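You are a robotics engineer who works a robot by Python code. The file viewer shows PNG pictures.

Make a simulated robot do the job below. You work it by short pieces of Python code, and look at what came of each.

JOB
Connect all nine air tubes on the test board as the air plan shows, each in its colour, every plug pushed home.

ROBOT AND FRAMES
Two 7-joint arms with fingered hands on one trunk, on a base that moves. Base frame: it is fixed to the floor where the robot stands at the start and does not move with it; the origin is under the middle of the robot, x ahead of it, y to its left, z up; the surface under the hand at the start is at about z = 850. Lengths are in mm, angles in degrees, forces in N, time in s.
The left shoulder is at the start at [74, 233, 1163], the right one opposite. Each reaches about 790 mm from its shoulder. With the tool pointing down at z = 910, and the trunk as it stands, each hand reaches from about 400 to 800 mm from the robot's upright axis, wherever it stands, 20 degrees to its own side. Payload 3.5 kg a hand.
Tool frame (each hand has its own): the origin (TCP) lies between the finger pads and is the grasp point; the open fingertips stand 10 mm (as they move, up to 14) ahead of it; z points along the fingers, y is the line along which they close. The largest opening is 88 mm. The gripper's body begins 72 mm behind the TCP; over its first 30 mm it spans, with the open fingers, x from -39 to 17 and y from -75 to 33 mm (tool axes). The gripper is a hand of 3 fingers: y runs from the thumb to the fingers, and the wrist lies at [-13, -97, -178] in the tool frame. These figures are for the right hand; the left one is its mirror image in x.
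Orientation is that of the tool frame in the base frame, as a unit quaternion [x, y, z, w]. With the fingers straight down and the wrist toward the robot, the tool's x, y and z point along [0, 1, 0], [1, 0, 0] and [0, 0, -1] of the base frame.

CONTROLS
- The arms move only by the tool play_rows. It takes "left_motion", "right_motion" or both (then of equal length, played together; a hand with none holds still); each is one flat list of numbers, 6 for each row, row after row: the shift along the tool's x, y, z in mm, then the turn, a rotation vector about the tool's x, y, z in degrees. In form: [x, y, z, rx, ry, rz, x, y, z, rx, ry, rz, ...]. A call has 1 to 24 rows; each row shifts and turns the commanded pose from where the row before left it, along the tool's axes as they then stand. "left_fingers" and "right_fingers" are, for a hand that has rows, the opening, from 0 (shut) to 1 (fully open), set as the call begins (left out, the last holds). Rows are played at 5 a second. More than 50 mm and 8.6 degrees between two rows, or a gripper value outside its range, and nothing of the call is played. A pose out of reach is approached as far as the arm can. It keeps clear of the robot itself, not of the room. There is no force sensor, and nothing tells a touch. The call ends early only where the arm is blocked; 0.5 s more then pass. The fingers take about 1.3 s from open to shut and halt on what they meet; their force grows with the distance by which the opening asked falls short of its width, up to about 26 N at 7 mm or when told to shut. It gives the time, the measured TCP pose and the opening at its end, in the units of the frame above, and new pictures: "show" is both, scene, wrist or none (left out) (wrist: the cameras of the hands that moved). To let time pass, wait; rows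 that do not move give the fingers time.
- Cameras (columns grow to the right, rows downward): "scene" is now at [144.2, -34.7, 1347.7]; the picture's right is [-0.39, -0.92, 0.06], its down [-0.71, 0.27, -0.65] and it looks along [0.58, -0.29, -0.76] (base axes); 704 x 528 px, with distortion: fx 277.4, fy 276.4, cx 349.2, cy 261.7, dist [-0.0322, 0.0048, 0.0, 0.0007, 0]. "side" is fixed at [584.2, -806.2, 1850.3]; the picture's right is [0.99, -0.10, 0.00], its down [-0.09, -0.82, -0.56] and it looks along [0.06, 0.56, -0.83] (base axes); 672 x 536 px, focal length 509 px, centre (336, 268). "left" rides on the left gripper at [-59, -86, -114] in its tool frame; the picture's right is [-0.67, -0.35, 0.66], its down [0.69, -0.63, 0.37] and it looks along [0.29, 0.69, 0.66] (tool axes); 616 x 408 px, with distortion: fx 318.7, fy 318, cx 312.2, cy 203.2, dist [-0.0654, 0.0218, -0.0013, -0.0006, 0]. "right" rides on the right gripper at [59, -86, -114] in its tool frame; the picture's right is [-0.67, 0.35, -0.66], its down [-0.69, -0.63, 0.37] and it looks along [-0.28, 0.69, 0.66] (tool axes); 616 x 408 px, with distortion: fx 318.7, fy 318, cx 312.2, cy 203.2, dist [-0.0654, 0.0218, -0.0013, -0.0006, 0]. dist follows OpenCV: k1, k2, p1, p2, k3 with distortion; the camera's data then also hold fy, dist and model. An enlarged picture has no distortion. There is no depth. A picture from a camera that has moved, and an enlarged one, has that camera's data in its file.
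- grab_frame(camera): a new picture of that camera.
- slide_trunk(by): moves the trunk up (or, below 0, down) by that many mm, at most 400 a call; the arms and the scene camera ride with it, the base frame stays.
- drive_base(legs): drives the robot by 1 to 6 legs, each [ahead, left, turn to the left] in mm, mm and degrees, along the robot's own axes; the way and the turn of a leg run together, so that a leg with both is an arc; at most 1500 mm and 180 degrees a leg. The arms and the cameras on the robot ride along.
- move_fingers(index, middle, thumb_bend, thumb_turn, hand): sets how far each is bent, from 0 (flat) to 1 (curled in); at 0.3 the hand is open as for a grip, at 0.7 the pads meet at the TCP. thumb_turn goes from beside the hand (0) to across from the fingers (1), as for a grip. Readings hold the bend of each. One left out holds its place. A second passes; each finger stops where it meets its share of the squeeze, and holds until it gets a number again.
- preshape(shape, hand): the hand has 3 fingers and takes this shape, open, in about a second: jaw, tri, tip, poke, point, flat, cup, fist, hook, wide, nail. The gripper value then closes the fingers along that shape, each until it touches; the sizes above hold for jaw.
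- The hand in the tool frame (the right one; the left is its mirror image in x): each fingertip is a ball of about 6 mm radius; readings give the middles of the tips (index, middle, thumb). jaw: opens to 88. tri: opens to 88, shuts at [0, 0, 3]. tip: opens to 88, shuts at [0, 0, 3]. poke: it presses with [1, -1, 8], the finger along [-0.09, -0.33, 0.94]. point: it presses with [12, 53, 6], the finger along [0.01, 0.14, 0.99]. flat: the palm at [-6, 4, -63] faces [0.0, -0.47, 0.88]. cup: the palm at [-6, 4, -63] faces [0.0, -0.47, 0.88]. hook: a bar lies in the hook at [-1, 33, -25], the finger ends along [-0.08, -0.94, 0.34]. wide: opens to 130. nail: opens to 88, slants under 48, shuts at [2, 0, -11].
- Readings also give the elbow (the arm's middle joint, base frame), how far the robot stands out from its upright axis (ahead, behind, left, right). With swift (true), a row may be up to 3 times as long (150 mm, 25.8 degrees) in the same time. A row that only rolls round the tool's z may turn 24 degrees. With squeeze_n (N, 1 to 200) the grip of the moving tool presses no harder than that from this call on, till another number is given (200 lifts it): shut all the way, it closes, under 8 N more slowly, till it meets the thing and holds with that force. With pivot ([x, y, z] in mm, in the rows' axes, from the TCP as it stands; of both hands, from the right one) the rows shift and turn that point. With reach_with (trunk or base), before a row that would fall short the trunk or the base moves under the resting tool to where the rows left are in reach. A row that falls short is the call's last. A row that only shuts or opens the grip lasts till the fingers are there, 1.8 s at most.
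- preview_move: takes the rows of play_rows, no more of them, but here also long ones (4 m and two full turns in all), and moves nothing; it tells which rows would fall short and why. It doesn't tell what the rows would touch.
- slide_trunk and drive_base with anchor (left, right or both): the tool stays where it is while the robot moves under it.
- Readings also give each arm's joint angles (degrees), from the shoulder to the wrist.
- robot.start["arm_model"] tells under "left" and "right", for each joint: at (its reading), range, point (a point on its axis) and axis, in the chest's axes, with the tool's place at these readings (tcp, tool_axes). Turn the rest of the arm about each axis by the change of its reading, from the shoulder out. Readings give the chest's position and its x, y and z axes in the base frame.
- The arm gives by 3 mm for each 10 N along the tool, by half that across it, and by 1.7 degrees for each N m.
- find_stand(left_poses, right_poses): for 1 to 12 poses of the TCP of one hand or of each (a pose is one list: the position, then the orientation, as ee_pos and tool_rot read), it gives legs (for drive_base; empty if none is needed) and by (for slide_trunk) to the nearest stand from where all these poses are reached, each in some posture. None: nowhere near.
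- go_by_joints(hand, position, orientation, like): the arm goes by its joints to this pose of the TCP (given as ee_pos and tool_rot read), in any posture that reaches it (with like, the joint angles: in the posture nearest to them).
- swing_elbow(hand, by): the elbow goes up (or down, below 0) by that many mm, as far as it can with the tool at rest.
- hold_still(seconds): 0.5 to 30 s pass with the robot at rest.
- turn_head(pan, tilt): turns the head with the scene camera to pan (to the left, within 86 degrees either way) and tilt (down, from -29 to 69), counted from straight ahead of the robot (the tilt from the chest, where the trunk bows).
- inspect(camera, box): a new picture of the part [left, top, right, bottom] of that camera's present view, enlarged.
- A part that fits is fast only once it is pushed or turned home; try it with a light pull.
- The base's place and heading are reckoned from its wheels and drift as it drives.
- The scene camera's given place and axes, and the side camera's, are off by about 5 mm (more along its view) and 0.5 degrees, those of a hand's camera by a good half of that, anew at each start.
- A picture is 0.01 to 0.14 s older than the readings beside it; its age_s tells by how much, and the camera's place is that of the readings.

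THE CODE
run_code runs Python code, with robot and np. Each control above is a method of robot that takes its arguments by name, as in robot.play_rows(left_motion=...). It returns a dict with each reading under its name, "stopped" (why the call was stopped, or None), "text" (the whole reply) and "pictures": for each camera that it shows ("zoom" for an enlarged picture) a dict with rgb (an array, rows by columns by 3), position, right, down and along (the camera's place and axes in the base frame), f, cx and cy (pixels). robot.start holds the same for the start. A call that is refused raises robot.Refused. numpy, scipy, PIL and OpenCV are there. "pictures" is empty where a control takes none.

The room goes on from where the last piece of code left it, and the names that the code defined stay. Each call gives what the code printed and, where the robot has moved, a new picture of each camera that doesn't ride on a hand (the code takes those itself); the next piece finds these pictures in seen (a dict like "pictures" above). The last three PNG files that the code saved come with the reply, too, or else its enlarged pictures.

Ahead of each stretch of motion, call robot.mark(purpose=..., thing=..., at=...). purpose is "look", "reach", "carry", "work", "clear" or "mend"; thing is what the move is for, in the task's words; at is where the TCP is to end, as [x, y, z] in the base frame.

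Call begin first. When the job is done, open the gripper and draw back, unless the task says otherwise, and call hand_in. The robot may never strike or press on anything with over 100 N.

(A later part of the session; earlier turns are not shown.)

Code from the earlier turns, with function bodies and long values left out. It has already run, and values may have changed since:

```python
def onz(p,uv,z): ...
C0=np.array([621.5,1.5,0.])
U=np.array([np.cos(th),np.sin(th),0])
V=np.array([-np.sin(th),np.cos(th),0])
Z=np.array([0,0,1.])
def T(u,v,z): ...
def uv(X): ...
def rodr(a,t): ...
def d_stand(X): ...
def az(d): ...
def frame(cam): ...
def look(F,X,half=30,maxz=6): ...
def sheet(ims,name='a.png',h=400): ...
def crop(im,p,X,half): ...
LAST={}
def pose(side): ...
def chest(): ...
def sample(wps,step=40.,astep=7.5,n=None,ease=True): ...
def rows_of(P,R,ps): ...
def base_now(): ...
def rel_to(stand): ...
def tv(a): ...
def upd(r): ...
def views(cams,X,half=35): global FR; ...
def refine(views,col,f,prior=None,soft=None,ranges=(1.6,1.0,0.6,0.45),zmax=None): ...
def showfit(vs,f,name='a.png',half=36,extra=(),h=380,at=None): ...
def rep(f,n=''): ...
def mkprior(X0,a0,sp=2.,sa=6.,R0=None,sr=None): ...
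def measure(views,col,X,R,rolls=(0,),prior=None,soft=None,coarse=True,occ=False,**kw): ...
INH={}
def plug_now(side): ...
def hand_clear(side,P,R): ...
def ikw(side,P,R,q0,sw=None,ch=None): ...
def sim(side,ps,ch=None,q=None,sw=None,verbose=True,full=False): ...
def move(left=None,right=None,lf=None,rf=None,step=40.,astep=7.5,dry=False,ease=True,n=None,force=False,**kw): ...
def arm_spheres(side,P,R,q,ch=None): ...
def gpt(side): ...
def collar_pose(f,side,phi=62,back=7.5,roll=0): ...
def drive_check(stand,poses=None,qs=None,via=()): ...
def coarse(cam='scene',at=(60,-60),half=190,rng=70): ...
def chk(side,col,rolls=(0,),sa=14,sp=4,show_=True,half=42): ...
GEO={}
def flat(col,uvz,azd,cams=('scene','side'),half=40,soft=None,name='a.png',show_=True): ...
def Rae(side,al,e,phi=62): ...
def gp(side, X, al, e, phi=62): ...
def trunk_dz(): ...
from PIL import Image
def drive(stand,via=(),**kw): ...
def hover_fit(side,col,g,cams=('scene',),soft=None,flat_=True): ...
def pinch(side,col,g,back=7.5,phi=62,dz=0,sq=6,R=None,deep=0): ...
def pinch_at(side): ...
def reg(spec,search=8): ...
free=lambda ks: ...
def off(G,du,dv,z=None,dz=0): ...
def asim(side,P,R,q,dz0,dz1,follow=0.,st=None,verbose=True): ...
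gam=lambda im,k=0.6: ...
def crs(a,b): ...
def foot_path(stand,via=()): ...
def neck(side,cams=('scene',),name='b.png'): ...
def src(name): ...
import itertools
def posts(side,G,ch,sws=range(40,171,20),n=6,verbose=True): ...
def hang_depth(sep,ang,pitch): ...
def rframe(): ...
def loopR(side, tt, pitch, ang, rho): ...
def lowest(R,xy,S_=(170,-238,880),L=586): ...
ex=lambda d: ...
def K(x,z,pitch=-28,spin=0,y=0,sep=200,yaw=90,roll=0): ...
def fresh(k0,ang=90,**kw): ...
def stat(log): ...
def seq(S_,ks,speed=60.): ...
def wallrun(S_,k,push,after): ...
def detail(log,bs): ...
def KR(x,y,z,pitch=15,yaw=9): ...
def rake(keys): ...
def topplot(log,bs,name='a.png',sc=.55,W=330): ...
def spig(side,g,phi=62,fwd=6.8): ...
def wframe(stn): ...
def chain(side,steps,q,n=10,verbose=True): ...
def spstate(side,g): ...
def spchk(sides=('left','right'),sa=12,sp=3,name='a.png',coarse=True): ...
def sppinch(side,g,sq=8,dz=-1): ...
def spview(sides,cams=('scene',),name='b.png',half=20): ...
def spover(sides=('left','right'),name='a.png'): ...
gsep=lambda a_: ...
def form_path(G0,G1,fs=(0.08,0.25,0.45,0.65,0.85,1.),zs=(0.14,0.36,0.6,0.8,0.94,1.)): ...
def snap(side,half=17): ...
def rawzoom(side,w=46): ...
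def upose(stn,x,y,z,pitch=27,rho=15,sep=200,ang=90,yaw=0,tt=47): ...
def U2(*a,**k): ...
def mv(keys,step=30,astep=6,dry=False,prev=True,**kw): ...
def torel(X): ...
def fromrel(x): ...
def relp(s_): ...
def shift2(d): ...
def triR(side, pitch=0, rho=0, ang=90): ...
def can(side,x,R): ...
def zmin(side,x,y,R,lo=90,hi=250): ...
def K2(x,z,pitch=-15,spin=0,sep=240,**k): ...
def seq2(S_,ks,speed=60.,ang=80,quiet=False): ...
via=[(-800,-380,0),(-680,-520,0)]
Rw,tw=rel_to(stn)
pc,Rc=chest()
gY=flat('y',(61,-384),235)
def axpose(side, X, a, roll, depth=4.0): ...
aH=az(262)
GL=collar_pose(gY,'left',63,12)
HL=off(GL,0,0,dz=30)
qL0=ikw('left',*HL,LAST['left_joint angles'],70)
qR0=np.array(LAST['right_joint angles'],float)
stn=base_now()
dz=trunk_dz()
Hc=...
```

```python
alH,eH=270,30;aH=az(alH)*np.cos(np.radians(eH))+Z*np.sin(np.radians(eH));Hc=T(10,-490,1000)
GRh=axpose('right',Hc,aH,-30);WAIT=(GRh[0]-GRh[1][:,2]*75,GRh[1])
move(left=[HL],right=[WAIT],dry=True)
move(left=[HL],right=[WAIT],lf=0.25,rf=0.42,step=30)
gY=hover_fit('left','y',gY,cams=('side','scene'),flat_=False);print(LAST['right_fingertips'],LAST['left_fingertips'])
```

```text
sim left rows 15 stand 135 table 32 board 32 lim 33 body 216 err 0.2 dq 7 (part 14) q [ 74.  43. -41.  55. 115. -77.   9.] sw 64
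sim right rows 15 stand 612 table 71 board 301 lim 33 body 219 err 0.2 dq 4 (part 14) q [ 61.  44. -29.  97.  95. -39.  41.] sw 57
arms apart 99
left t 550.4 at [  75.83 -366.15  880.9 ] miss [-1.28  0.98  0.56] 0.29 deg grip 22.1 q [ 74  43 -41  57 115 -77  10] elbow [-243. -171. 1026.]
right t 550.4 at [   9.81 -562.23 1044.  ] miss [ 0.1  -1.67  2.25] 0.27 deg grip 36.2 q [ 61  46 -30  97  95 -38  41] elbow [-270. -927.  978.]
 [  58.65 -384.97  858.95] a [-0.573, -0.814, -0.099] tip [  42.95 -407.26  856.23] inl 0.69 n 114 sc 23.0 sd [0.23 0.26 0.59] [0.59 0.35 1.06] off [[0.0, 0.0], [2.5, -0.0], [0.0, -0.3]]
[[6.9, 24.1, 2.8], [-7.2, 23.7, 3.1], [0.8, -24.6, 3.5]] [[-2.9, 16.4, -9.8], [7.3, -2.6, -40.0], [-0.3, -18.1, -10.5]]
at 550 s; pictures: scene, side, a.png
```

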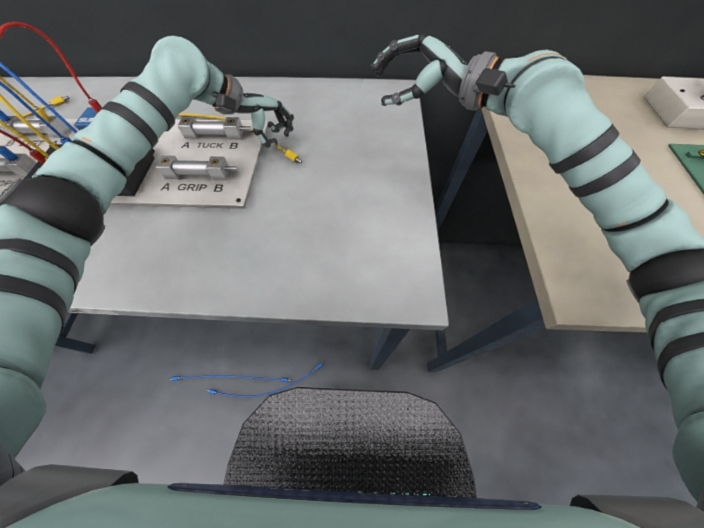

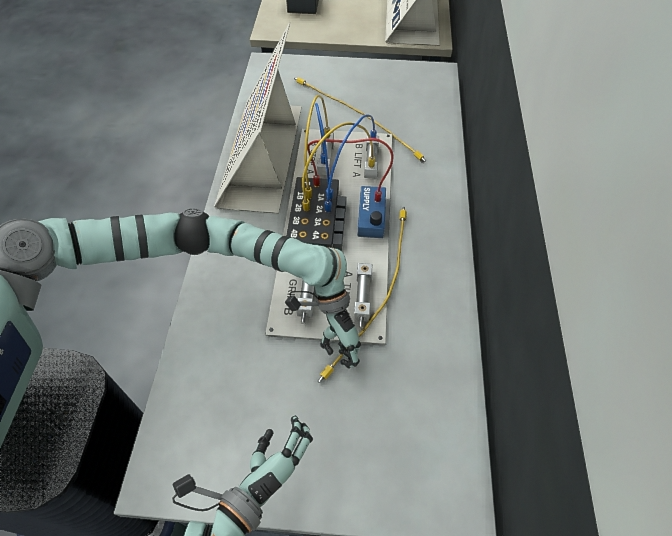

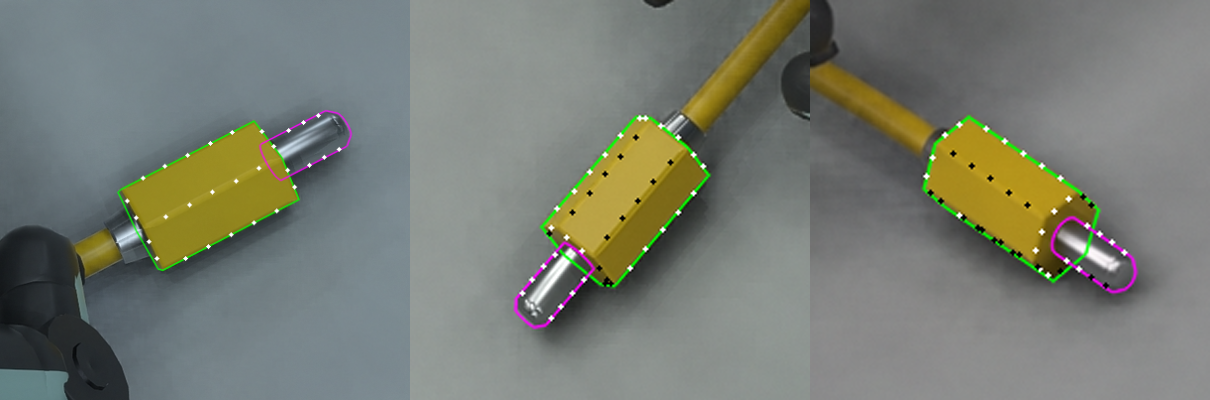

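```python
R_=Rae('left',234.8,-4,63);G=(gY['X']-gY['a']*(13+8.5)-R_@gpt('left'),R_);print(hand_clear('left',*G),uv(G[0]));sim('left',[G])
g2=pinch('left','y',gY,back=8.5,R=R_,dz=-0.8,sq=8)
neck('left')
```

```text
board 20 (part 14) stand 316 [  72.45 -370.58  852.02]
sim left rows 1 stand 162 table 4 board 20 lim 49 body 251 err 0.0 dq 3 (part 14) q [ 71.  41. -41.  54. 115. -74.   6.] sw 63
left t 551.6 at [  74.59 -371.45  850.9 ] miss [ 2.01 -1.13 -0.32] 0.38 deg grip 22.1 q [ 71  41 -41  55 115 -74   6] elbow [-237. -174. 1006.]
[[-2.3, 5.8, -8.5], [7.3, -2.6, -40.0], [-1.5, -9.1, -11.6]]
 [  60.41 -385.08  859.23] a [-0.577, -0.807, -0.128] tip [  44.6  -407.18  855.71] inl 1.00 n 29 sc 13.5 sd [0.59 0.3  0.73] [2.21 1.28 1.32] off [[0.0, 0.0]]
  centre [-21.    -3.56   0.2 ] phi 59.6 yaw -0.3 off-flat 17 tips in plug [[9.1, -2.7, -20.6], [-5.6, 0.7, -22.8]] inl 1.00 n 29
  tube at [ -2.9  -3.5 -10.4]
at 553 s; pictures: scene, side, a.png, b.png
```

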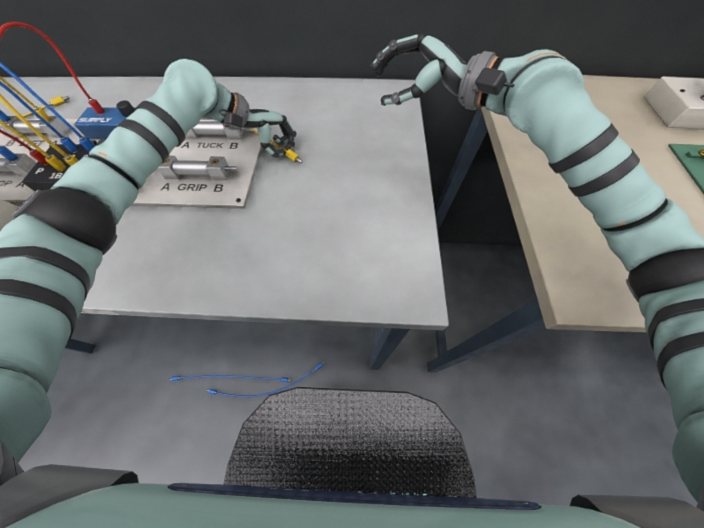

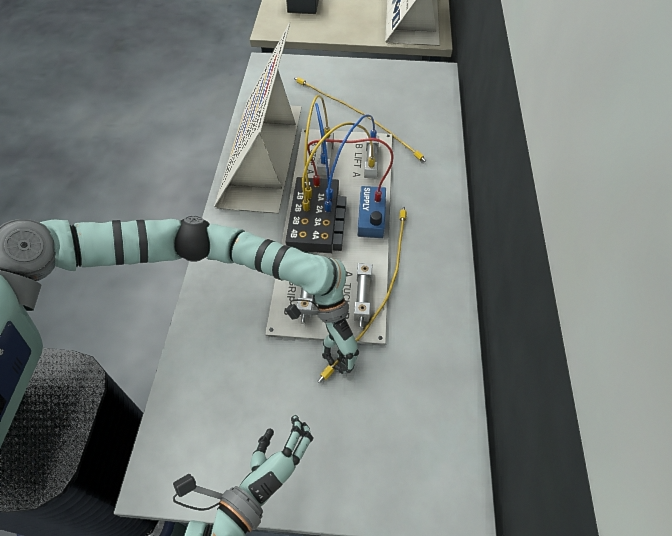

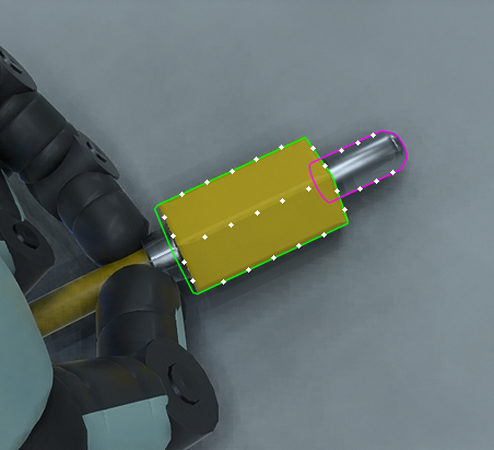

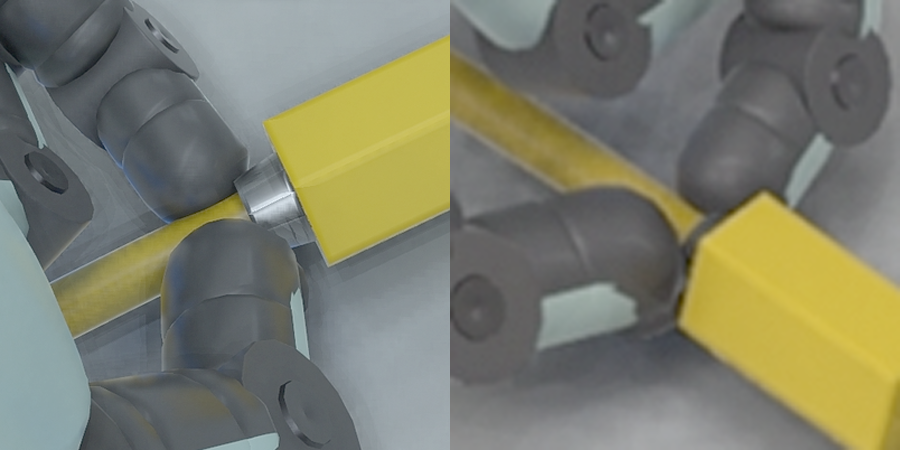

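```python
p0=pinch_at('left');GLh=gp('left',uv(Hc-aH*21),alH,eH,62)
WL=[gp('left',p0+[16,-24,8],243,-2,63),gp('left',p0+[10,-62,55],254,12,63),GLh]
robot.mark(purpose='mend',thing='yellow tube: hand its plug to the right hand',at=GLh[0].tolist())
move(left=WL,dry=True,step=20,astep=5);move(left=WL,step=20,astep=5)
g=chk('left','y',rolls=(0,20,40))
X=g['X'];vs=views(['left','right','side','scene'],X,35);g=measure(vs,'y',X,g['R'],rolls=(0,),prior=mkprior(X,g['a'],3,6),soft=[1.5,0,1.5,1.5],occ=True,coarse=False);rep(g);showfit(vs,g,h=380)
```

```text
sim left rows 13 stand 117 table 4 board 28 lim 43 body 246 err 0.2 dq 10 (part 14) q [ 65.  54. -43. 101.  79. -44.  88.] sw 71
left t 556.4 at [  12.89 -478.46  982.5 ] miss [-0.12 -0.06 -0.53] 0.18 deg grip 0.1 q [ 65  54 -42 102  79 -44  90] elbow [-276. -108. 1015.]
 [   8.81 -490.97  999.47] a [-0.091, -0.852, 0.515] tip [   6.31 -514.32 1013.59] inl 0.97 n 29 sc 10.5 sd [0.88 0.63 1.27] [3.43 1.87 1.5 ] off [[0.0, 0.0]]
  centre [-21.02  -4.08   1.65] phi 63.1 yaw -5.3 off-flat 21 tips in plug [[7.2, 1.8, -22.0], [-7.3, 4.1, -21.7]] inl 0.97 n 29
 [   8.18 -489.46  998.61] a [-0.084, -0.854, 0.514] tip [   5.87 -512.85 1012.68] inl 0.77 n 128 sc 29.7 sd [0.49 0.64 0.44] [0.36 0.3  0.77] off [[1.3, -1.0], [0.0, 0.0], [0.7, -0.5], [0.0, -0.6]]
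at 556 s; pictures: scene, side, a.png
```

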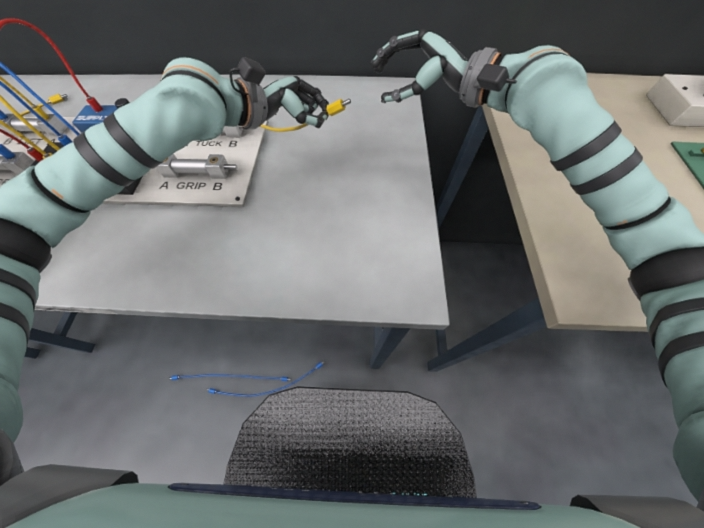

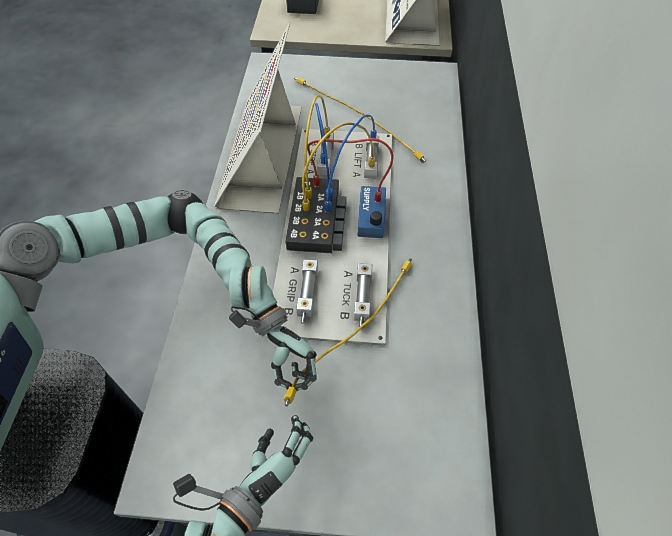

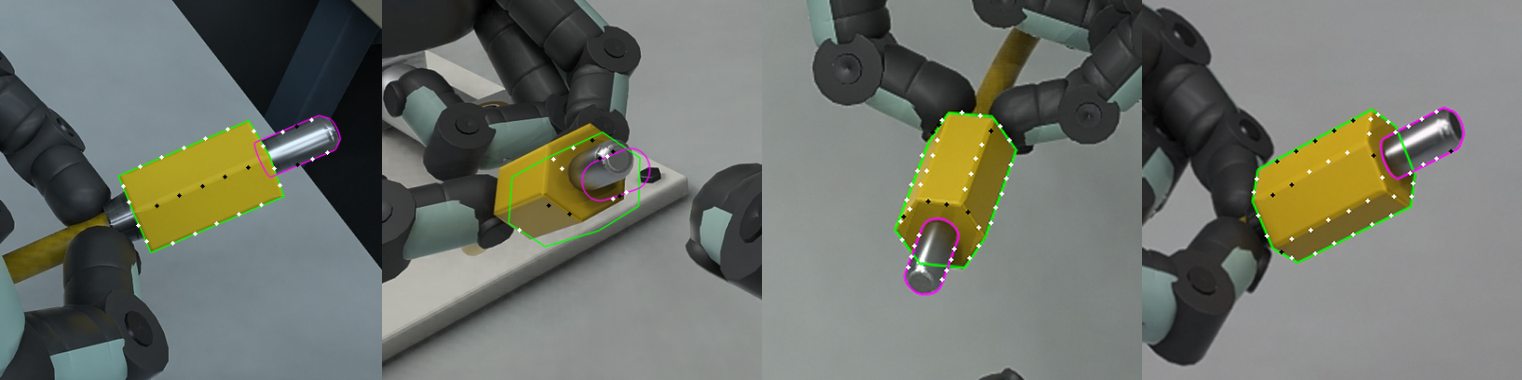

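```python
vs2=[vs[1],vs[0],vs[2],vs[3]];pr_=vs[1];X1=g['X']-pr_['right']*3.0-pr_['down']*1.8
g0=dict(g,X=X1,off=np.array([[0,0]]+[[(g['X']-X1)@p['right'],(g['X']-X1)@p['down']] for p in vs2[1:]])+np.r_[[[0,0]],g['off'][[0,2,3]]])
g3=refine(vs2,'y',g0,mkprior(X1,g['a'],3,6),[0,3,3,3]);g3=refine(vs2,'y',g3,mkprior(X1,g['a'],3,6),[0,3,3,3],ranges=(1.,.6,.45));rep(g3);showfit(vs2,g3,h=380)
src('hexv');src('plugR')
```

```text
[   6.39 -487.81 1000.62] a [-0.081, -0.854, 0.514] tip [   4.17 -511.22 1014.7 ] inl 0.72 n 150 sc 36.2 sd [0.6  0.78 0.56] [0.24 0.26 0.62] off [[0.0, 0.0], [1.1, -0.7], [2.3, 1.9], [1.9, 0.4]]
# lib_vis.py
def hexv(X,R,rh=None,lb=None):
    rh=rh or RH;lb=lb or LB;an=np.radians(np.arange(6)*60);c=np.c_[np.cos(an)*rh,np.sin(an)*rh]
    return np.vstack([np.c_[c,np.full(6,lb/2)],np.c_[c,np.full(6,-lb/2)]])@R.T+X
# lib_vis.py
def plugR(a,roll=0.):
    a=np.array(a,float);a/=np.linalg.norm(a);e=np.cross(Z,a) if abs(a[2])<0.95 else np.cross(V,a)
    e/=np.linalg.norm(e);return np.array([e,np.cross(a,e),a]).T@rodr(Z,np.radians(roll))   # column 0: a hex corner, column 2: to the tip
at 556 s; pictures: a.png
```

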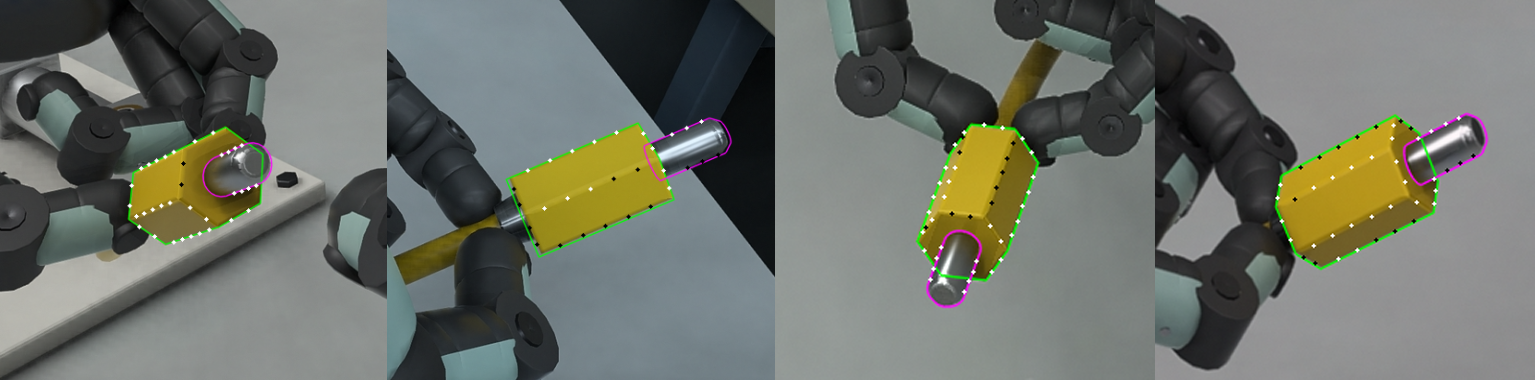

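```python
def tripose(side,g,Rref,depth=1.,xo=0.):
    z=-g['a'];ns=[g['R']@[np.cos(t),np.sin(t),0] for t in np.radians(np.arange(30,390,60))];y=max(ns,key=lambda n:n@Rref[:,1]);R=np.array([np.cross(y,z),y,z]).T
    print('roll from the planned pose %.0f'%np.degrees(np.arccos(y@Rref[:,1])));return g['X']+g['a']*depth-R@np.array([xo,0,3]),R
GR=tripose('right',g3,GRh[1]);H=(GR[0]-GR[1][:,2]*24,GR[1])
print(robot.preview_move(right_motion=rows_of(*pose('right'),sample([pose('right'),H,GR],14,5)))['text'][:300])
move(right=[H],step=16,astep=5)
vs=views(['right','left','side','scene'],g3['X'],35);g4=refine(vs,'y',g3,mkprior(g3['X'],g3['a'],3,4),[0,3,3,3],ranges=(2.2,1.4,.8,.5));rep(g4);showfit(vs,g4,h=380)
P,R=pose('right');print(R.T@(g4['X']-P),R.T@g4['a'],LAST['right_fingertips'])
```

```text
roll from the planned pose 4
every row is in reach
right fingertips at the last pose, as now bent (base frame): [[607.0, -455.0, 1018.0], [614.0, -462.0, 1008.0], [568.0, -464.0, 989.0]]
right t 557.9 at [   5.66 -514.07 1015.8 ] miss [ 1.23 -2.51  0.8 ] 0.28 deg grip 36.2 q [ 60  38 -33 100  72 -35  52] elbow [-265. -896.  950.]
 [   8.79 -489.55 1000.7 ] a [-0.078, -0.854, 0.514] tip [   6.65 -512.96 1014.79] inl 0.75 n 145 sc 35.7 sd [0.6  0.47 0.37] [0.23 0.27 0.64] off [[0.0, 0.0], [0.7, 1.0], [0.3, -0.0], [-0.2, 2.0]]
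[-0.81  0.49 28.94] [ 0.  0. -1.] [[6.9, 24.1, 2.8], [-7.2, 23.7, 3.1], [0.8, -24.6, 3.5]]
at 558 s; pictures: scene, side, a.png
```

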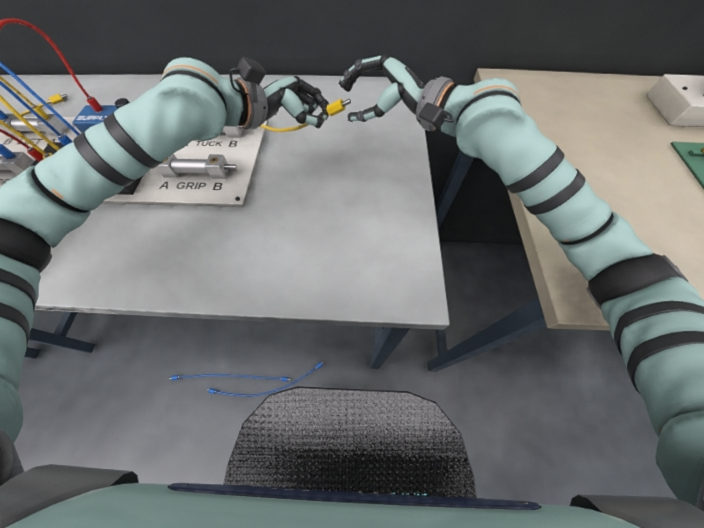

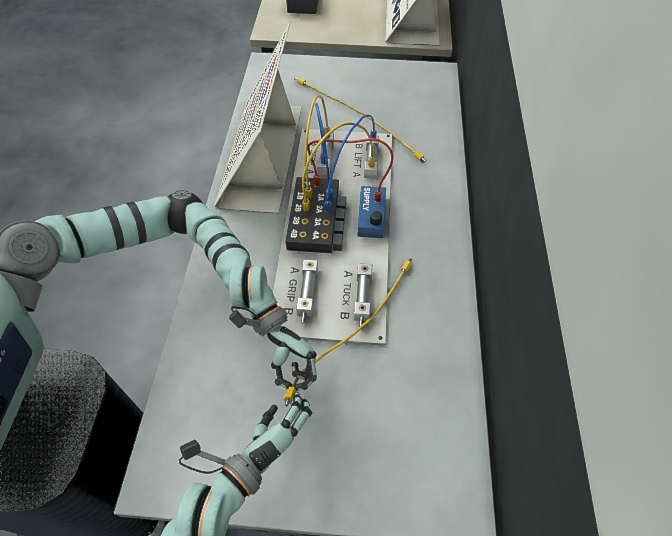

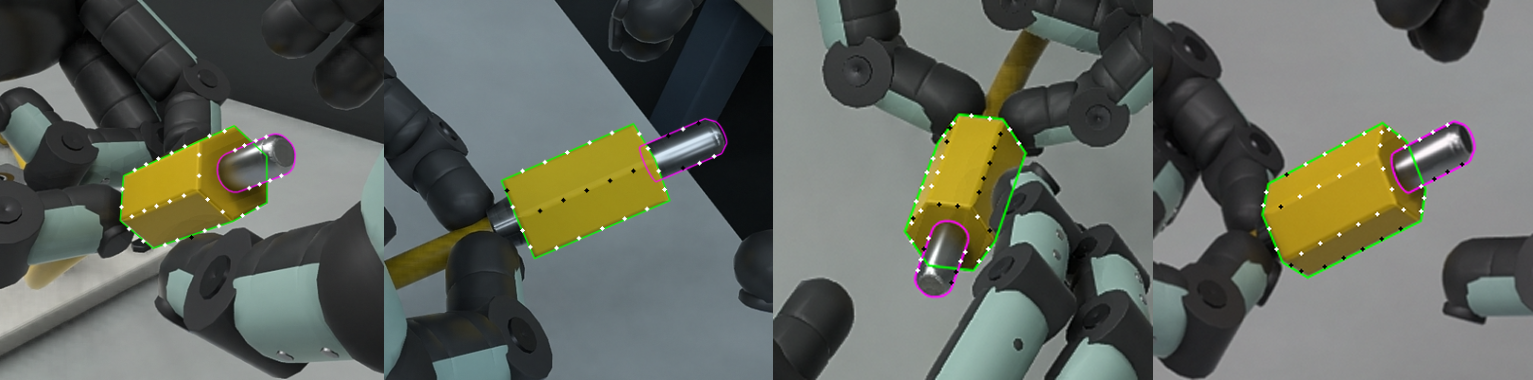

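```python
upd(robot.play_rows(right_motion=[-0.4,0.3,11,0,0,0,-0.3,0.2,9,0,0,0,0,0,5,0,0,0]))
upd(robot.play_rows(right_motion=[0]*6,right_fingers=0,squeeze_n=10));print(LAST['right_fingertips'],LAST['right_grip_width'],LAST['left_grip_width'])
def trichk(side,g0=None,cams=(),name='a.png',ranges=(2.2,1.4,.8,.5),show=True):
    if g0 is None: X,Rp=plug_now(side);g0=dict(X=X,R=Rp,a=Rp[:,2])
    vs=views([side]+list(cams),g0['X'],30);g=refine(vs,'y',dict(X=g0['X'],R=g0['R']),mkprior(g0['X'],g0['a'],2,5),[0]+[3]*(len(vs)-1),ranges=ranges)
    P,R=pose(side)
    if 'a' in g and not g.get('bad'):
        c=R.T@(g['X']-P);Rh=R.T@g['R'];INH[side]=(c,Rh);print(side,'hex at',c.round(1),'axis',Rh[:,2].round(2),'off-flat %.0f'%(np.degrees(np.arctan2(Rh[1,1],Rh[1,0]))%60-30),'tips',LAST[side+'_fingertips'],'grip',LAST[side+'_grip_width'],'inl %.2f n %d'%(g['inl'],g['n']))
        if show: showfit([dict(p,rgb=gam(p['rgb'],.7)) for p in vs],g,name,h=400,half=30)
    else: print('no fit')
    return g
g5=trichk('right',g4,cams=('left','side','scene'))
```

```text
STOPPED: stopped in row 3 (right hand): the arm was blocked; the commanded pose is now the measured one
[[7.1, 6.5, 2.4], [-6.4, 8.4, 3.2], [0.9, -13.5, 1.8]] 7.8 0.1
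right hex at [-1.  -0.8 10.2] axis [-0.02  0.02 -1.  ] off-flat 10 tips [[7.1, 6.5, 2.4], [-6.4, 8.4, 3.2], [0.9, -13.5, 1.8]] grip 7.8 inl 0.67 n 106
at 562 s; pictures: scene, side, a.png
```

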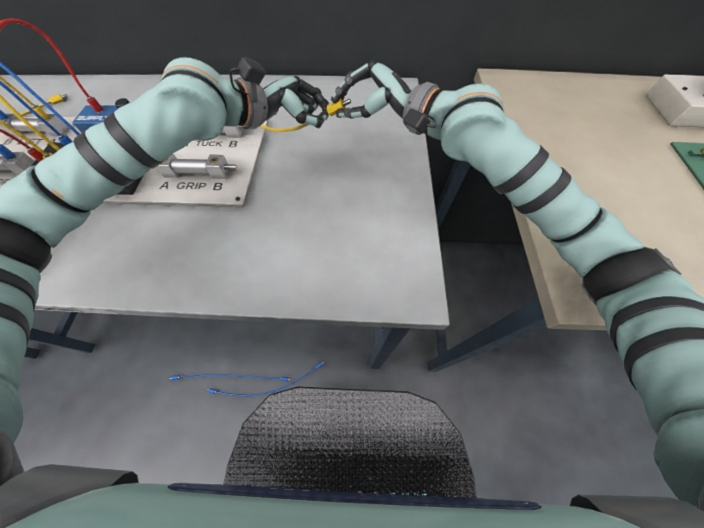

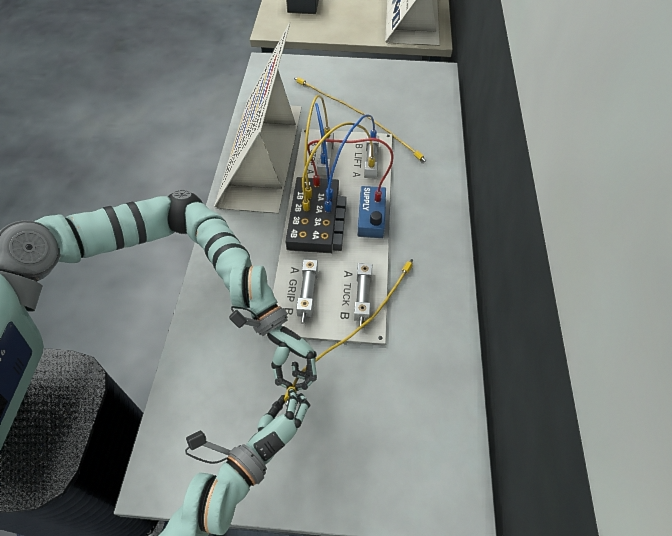

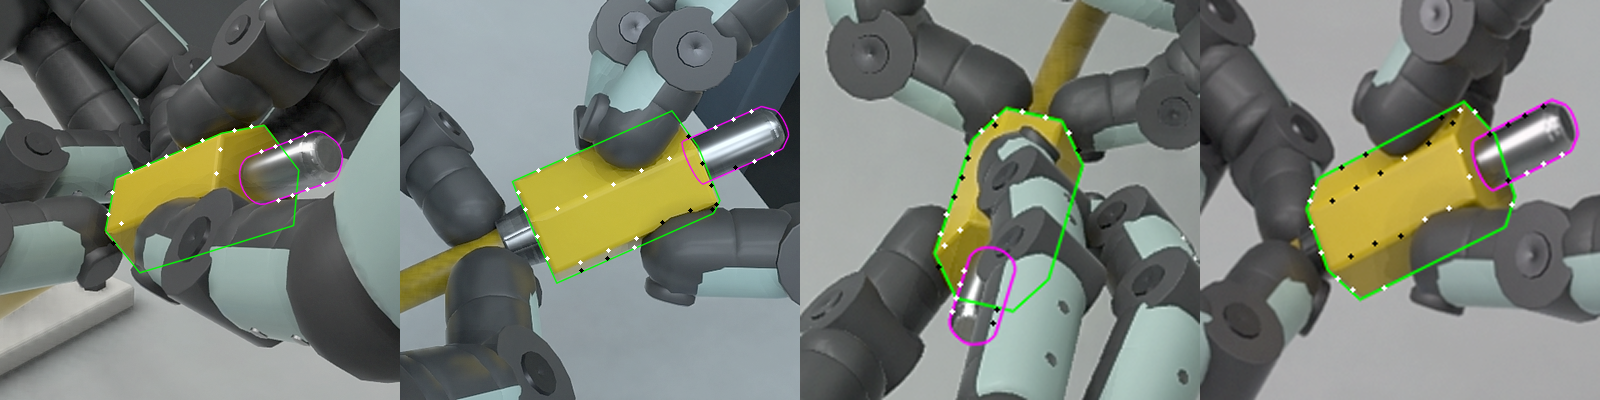

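```python
P,R=pose('left');d=-g5['a']*14+R[:,2]*2.5-Z*0.5
upd(robot.play_rows(left_motion=[0]*6,left_fingers=0.16))
upd(robot.play_rows(left_motion=[float(v_) for v_ in np.r_[R.T@d/2,0,0,0]]*2))
g5=trichk('right',cams=('left',),name='b.png')
P,R=pose('left');Xc=P+R@gpt('left');ims=[]
for c in ('left','scene','side','right'):
    p=look(frame(c),Xc,26);ims.append(crop(gam(p['rgb'],.65),p,Xc,26))
sheet(ims,'a.png',400)
```

```text
right hex at [-1.2 -0.8 10.1] axis [ 0.01  0.02 -1.  ] off-flat 10 tips [[7.1, 6.5, 2.4], [-6.4, 8.4, 3.2], [0.9, -13.5, 1.8]] grip 7.8 inl 0.93 n 54
at 564 s; pictures: scene, side, b.png, a.png
```

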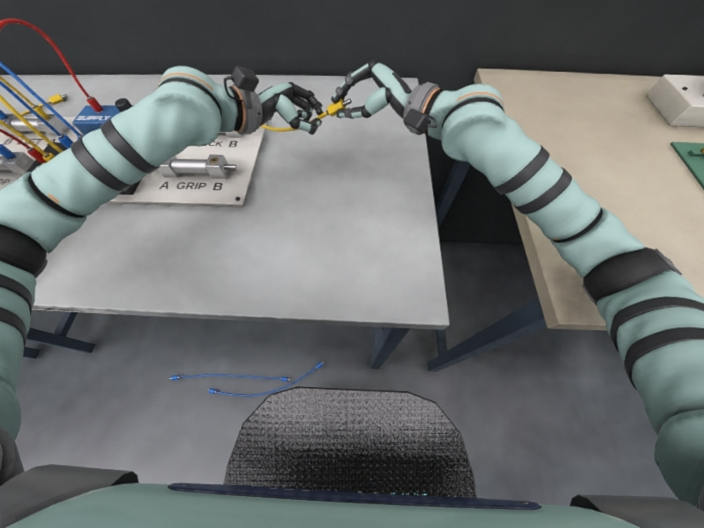

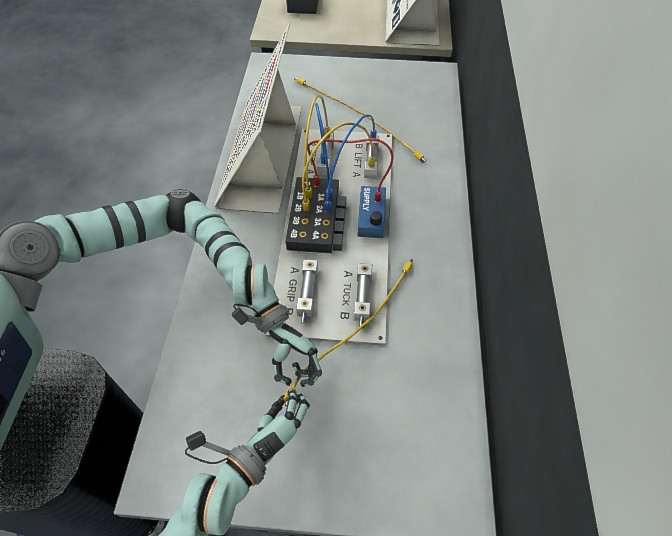

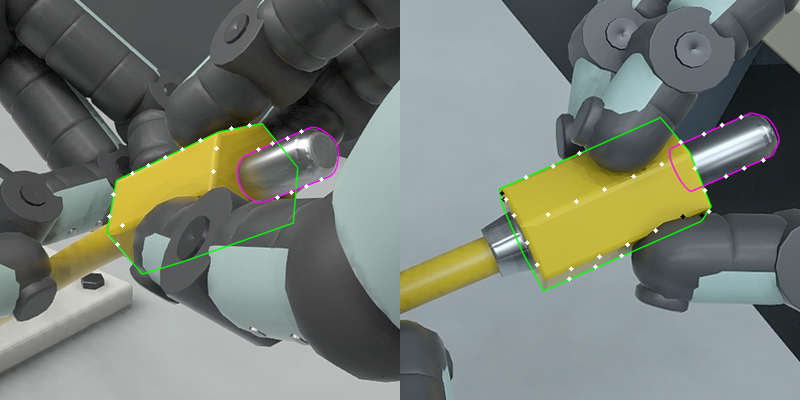

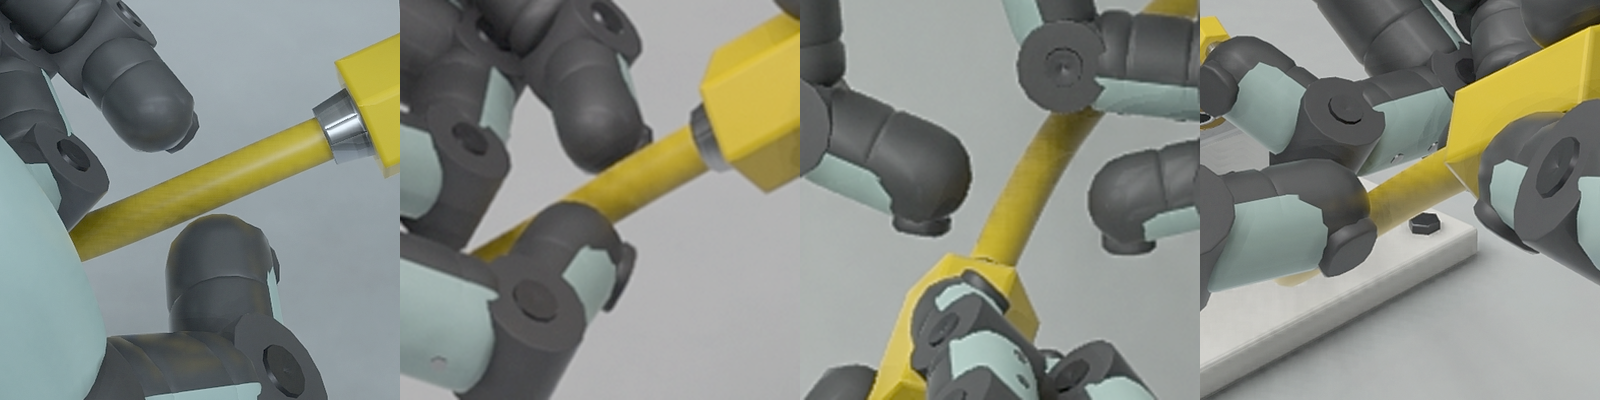

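```python
upd(robot.play_rows(left_motion=[0]*6,left_fingers=0,squeeze_n=8));print(LAST['left_grip_width'])
upd(robot.play_rows(right_motion=[0]*6,right_fingers=0.26))
g5=trichk('right',cams=('left','scene'),name='b.png')
```

```text
0.1
right hex at [-2.  -1.4 10. ] axis [-0.04  0.09 -1.  ] off-flat 9 tips [[8.1, 17.6, 4.1], [-7.1, 16.7, 3.7], [1.2, -19.9, 3.1]] grip 21.3 inl 0.52 n 77
at 568 s; pictures: scene, side, b.png
```

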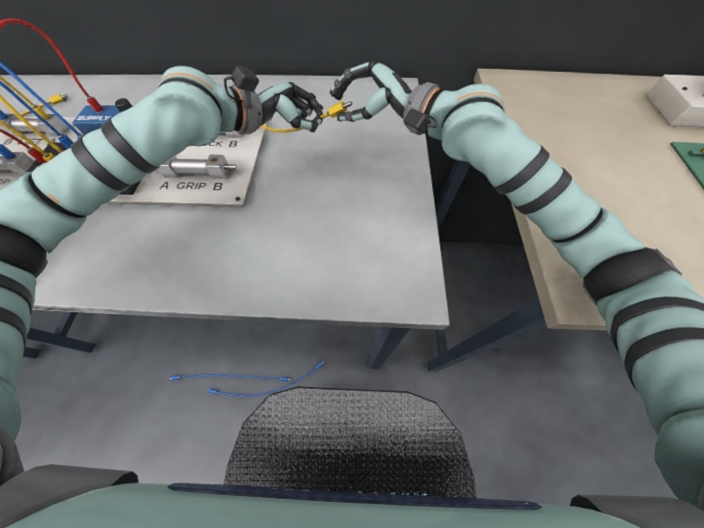

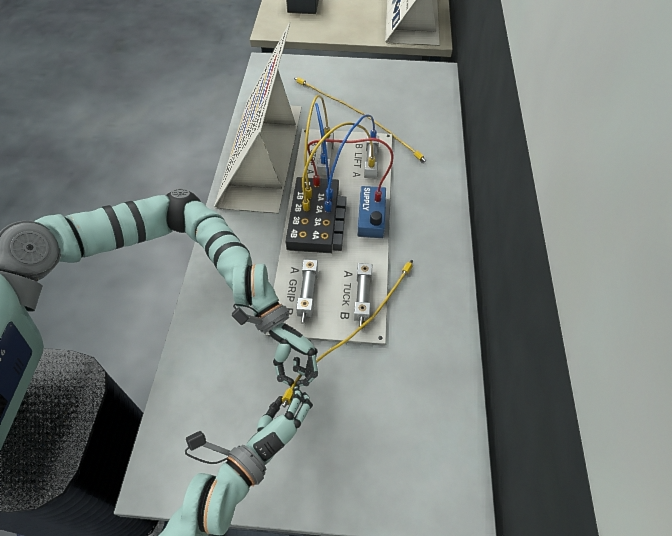

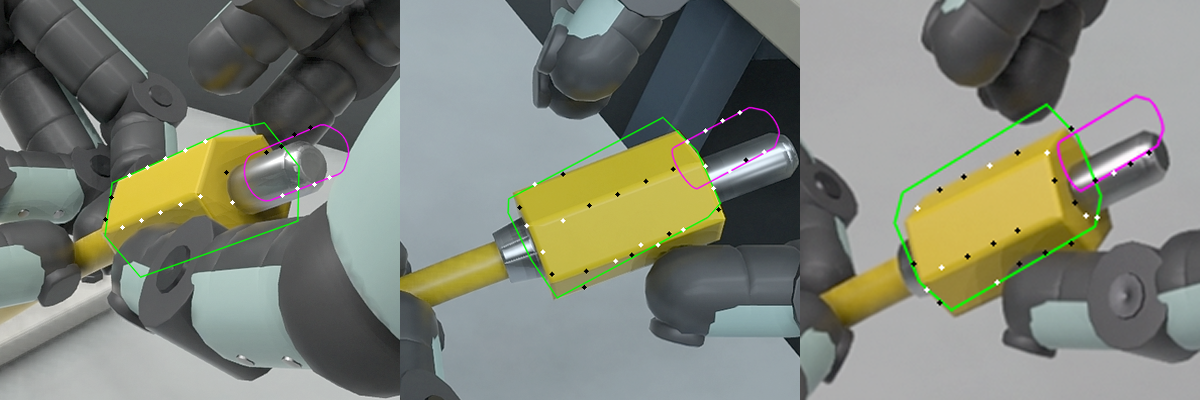

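```python
vs=views(['right','left','scene'],g5['X'],30);X1=g5['X']+vs[1]['down']*2+vs[2]['down']*1
g6=measure(vs,'y',X1,g5['R'],rolls=(-10,0),prior=mkprior(X1,g5['a'],3,8),soft=[0,2,2],occ=True);rep(g6);showfit(vs,g6,h=400,half=30)
P,R=pose('right');Rh=R.T@g6['R'];print(R.T@(g6['X']-P),R.T@g6['a'],'off-flat %.0f'%(np.degrees(np.arctan2(Rh[1,1],Rh[1,0]))%60-30))
```

```text
[   6.46 -491.23  999.37] a [-0.139, -0.844, 0.518] tip [   2.65 -514.35 1013.57] inl 0.73 n 101 sc 31.9 sd [0.66 0.43 0.34] [0.25 0.3  0.58] off [[0.0, 0.0], [0.5, 0.5], [0.2, 1.7]]
[-1.34 -3.6   9.38] [ 0.04 -0.04 -1.  ] off-flat 16
at 568 s; pictures: a.png
```

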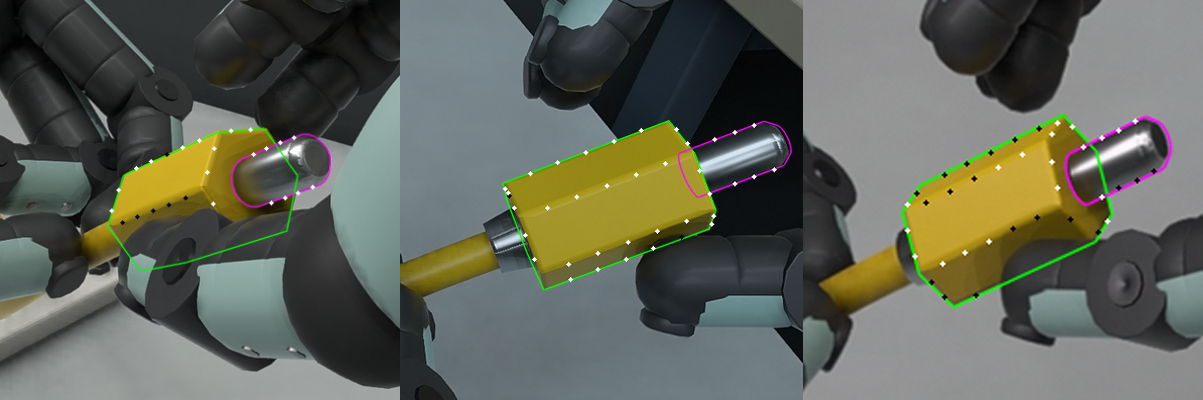

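```python
GR=tripose('right',g6,pose('right')[1],depth=-0.5);GR=(GR[0]+GR[1][:,1]*1.0,GR[1])
move(right=[GR],step=5,astep=8)
upd(robot.play_rows(right_motion=[0]*6,right_fingers=0,squeeze_n=10))
vs=views(['right','left','scene'],g6['X'],30)
g7=measure(vs,'y',g6['X'],g6['R'],rolls=(-8,0,8),prior=mkprior(g6['X'],g6['a'],3,8),soft=[0,2,2],occ=True);g7=trichk('right',g7,cams=('left','scene'),ranges=(.8,.5))
```

```text
roll from the planned pose 16
STOPPED: stopped in row 3 (right hand): the arm was blocked; the commanded pose is now the measured one
SHORT time_s: 568.4
left_ee_pos: [598.9, -437.9, 973.4]
left_tool_rot: [0.655, 0.578, -0.364, 0.321]
left_grip_width: 0.0
left_shape: nail
left_bend: [0.75, 1.0, 0.5, 1.0]
left_fingertips: [[-2.7, 5.6, -9.0], [7.0, -1.7, -48.8], [-2.6, -9.4, -11.2]]
left_joint angles: [63.5, 55.4, -42.3, 101.7, 80.1, -42.
right t 568.4 at [   8.04 -496.42 1006.5 ] miss [ 0.57 -3.22  5.51] 12.06 deg grip 21.0 q [ 60  35 -34  99  62 -37  62] elbow [-262. -880.  945.]
right hex at [-1.8 -0.1  7.6] axis [-0.03  0.07 -1.  ] off-flat 8 tips [[8.3, 6.6, 3.0], [-7.7, 10.3, 3.9], [0.1, -11.9, 2.0]] grip 6.3 inl 0.62 n 69
at 570 s; pictures: scene, side, a.png
```

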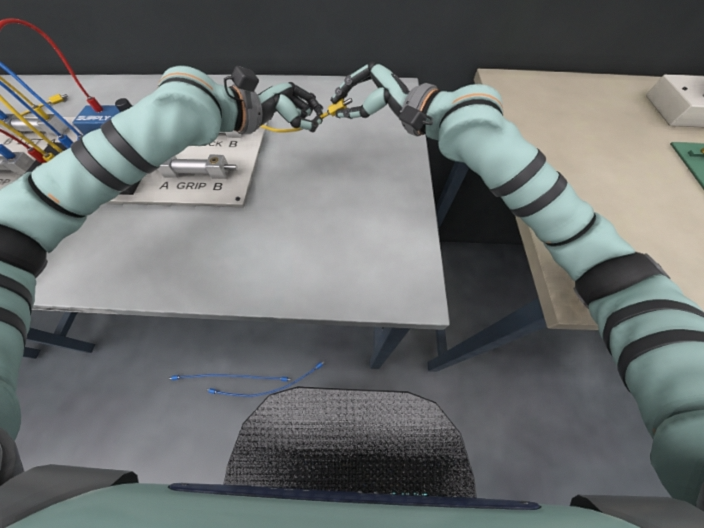

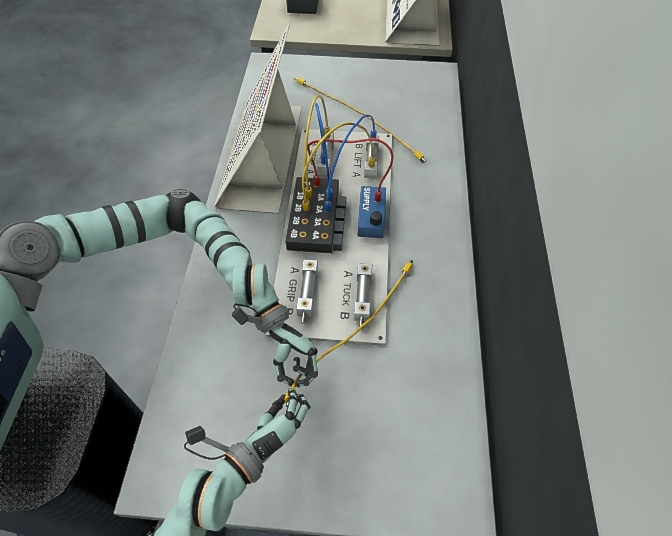

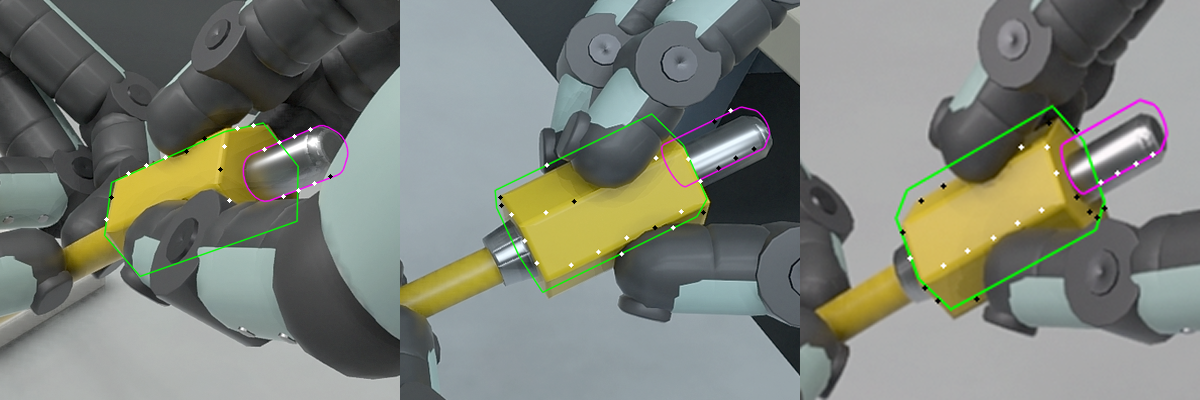

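```python
F=frame('scene')
for z_ in (830,850,870,890,910): print(z_,uv(onz(F,np.array([547.,324]),z_)).round(),uv(onz(F,np.array([476.,69]),z_)).round())
print('own bench corners',uv(onz(F,np.array([447.,323]),849.4)).round(),uv(onz(F,np.array([418.,78]),849.4)).round())
print(uv(LAST['right_elbow']),LAST['right_joint angles'])
E=np.array(LAST['right_elbow']);p=look(F,E,200);Image.fromarray(gam(p['rgb'],.8)).save('a.png')
print(robot.preview_move(right_motion=[0,0,6,0,0,0])['text'][:300])
```

```text
830 [-282. -847.  830.] [ 477. -862.  830.]
850 [-288. -833.  850.] [ 437. -847.  850.]
870 [-294. -818.  870.] [ 397. -832.  870.]
890 [-300. -804.  890.] [ 357. -817.  890.]
910 [-306. -790.  910.] [ 316. -802.  910.]
own bench corners [-292. -676.  849.] [ 382. -680.  849.]
[-261.76 -880.33  945.1 ] [60.5, 35.0, -34.3, 99.1, 62.5, -36.6, 62.5]
every row is in reach
right fingertips at the last pose, as now bent (base frame): [[594.0, -455.0, 1009.0], [604.0, -462.0, 999.0], [581.0, -461.0, 996.0]]
at 570 s; pictures: scene, side, a.png
```

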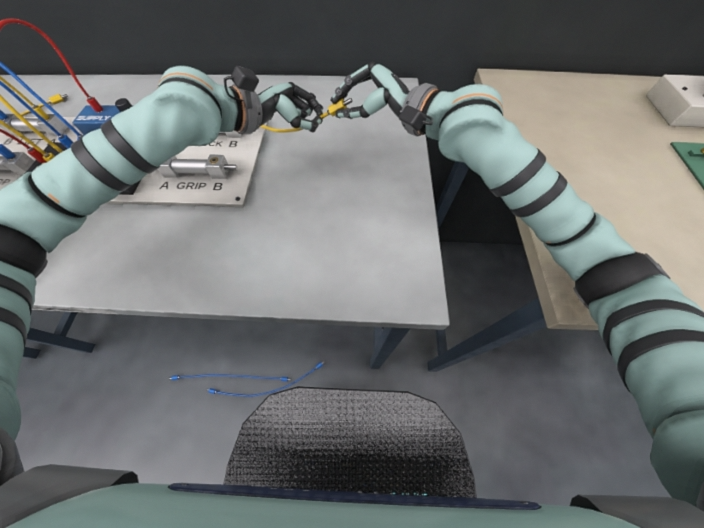

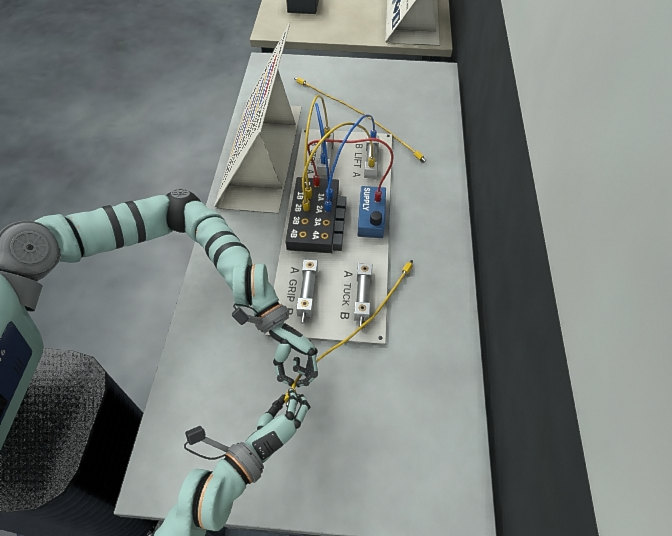

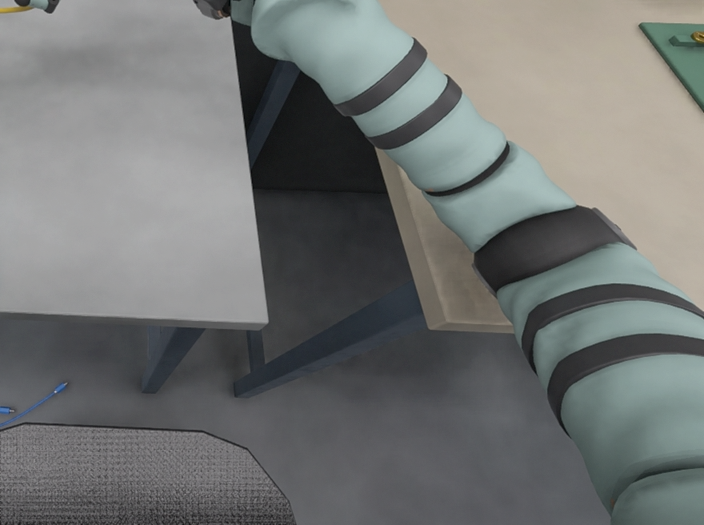

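```python
def d_next(X):
    Q=np.atleast_2d(X)-C0;Q=np.c_[Q@U,Q@V,np.atleast_2d(X)[:,2]];lo=np.array([-305,-2000,840]);hi=np.array([385,-803,892]);return np.linalg.norm(np.maximum(0,np.maximum(lo-Q,Q-hi)),axis=1)
_d_stand=d_stand if 'd_stand0' not in globals() else d_stand0
d_stand0=_d_stand
def d_stand(X): return np.minimum(d_stand0(X),d_next(X))
S_,_=arm_spheres('right',*pose('right'),LAST['right_joint angles']);print((d_next(S_[:,:3])-S_[:,3]).min())
robot.mark(purpose='mend',thing='right elbow clear of the neighbouring bench',at=pose('right')[0].tolist())
upd(robot.swing_elbow(hand='right',by=80));print(uv(LAST['right_elbow']),LAST['right_joint angles'],uv(pose('right')[0]))
vs=views(['right','left','scene'],g7['X'],30)
g7=measure(vs,'y',g7['X']+vs[1]['down']*1.5,g7['R'],rolls=(-20,-10,0,10,20),prior=mkprior(g7['X'],g7['a'],3,8),soft=[0,2,2],occ=False,coarse=False,ranges=(2.5,1.6,1.,.6));g7=trichk('right',g7,cams=('left','scene'),ranges=(.8,.5))
```

```text
-1.9785847902958267
[-243.52 -913.28 1016.2 ] [72.5, 47.1, -54.5, 99.8, 45.3, -21.1, 87.8] [   8.36 -496.58 1007.  ]
Traceback (most recent call last):
  File "code387", line 10, in <module>
    g7=measure(vs,'y',g7['X']+vs[1]['down']*1.5,g7['R'],rolls=(-20,-10,0,10,20),prior=mkprior(g7['X'],g7['a'],3,8),soft=[0,2,2],occ=False,coarse=False,ranges=(2.5,1.6,1.,.6));g7=trichk('right',g7,cams=('left','scene'),ranges=(.8,.5))
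TypeError: refine() got multiple values for keyword argument 'ranges'
at 570 s; pictures: scene, side, 2182_zoom.png, 2183_zoom.png, 2184_zoom.png
```

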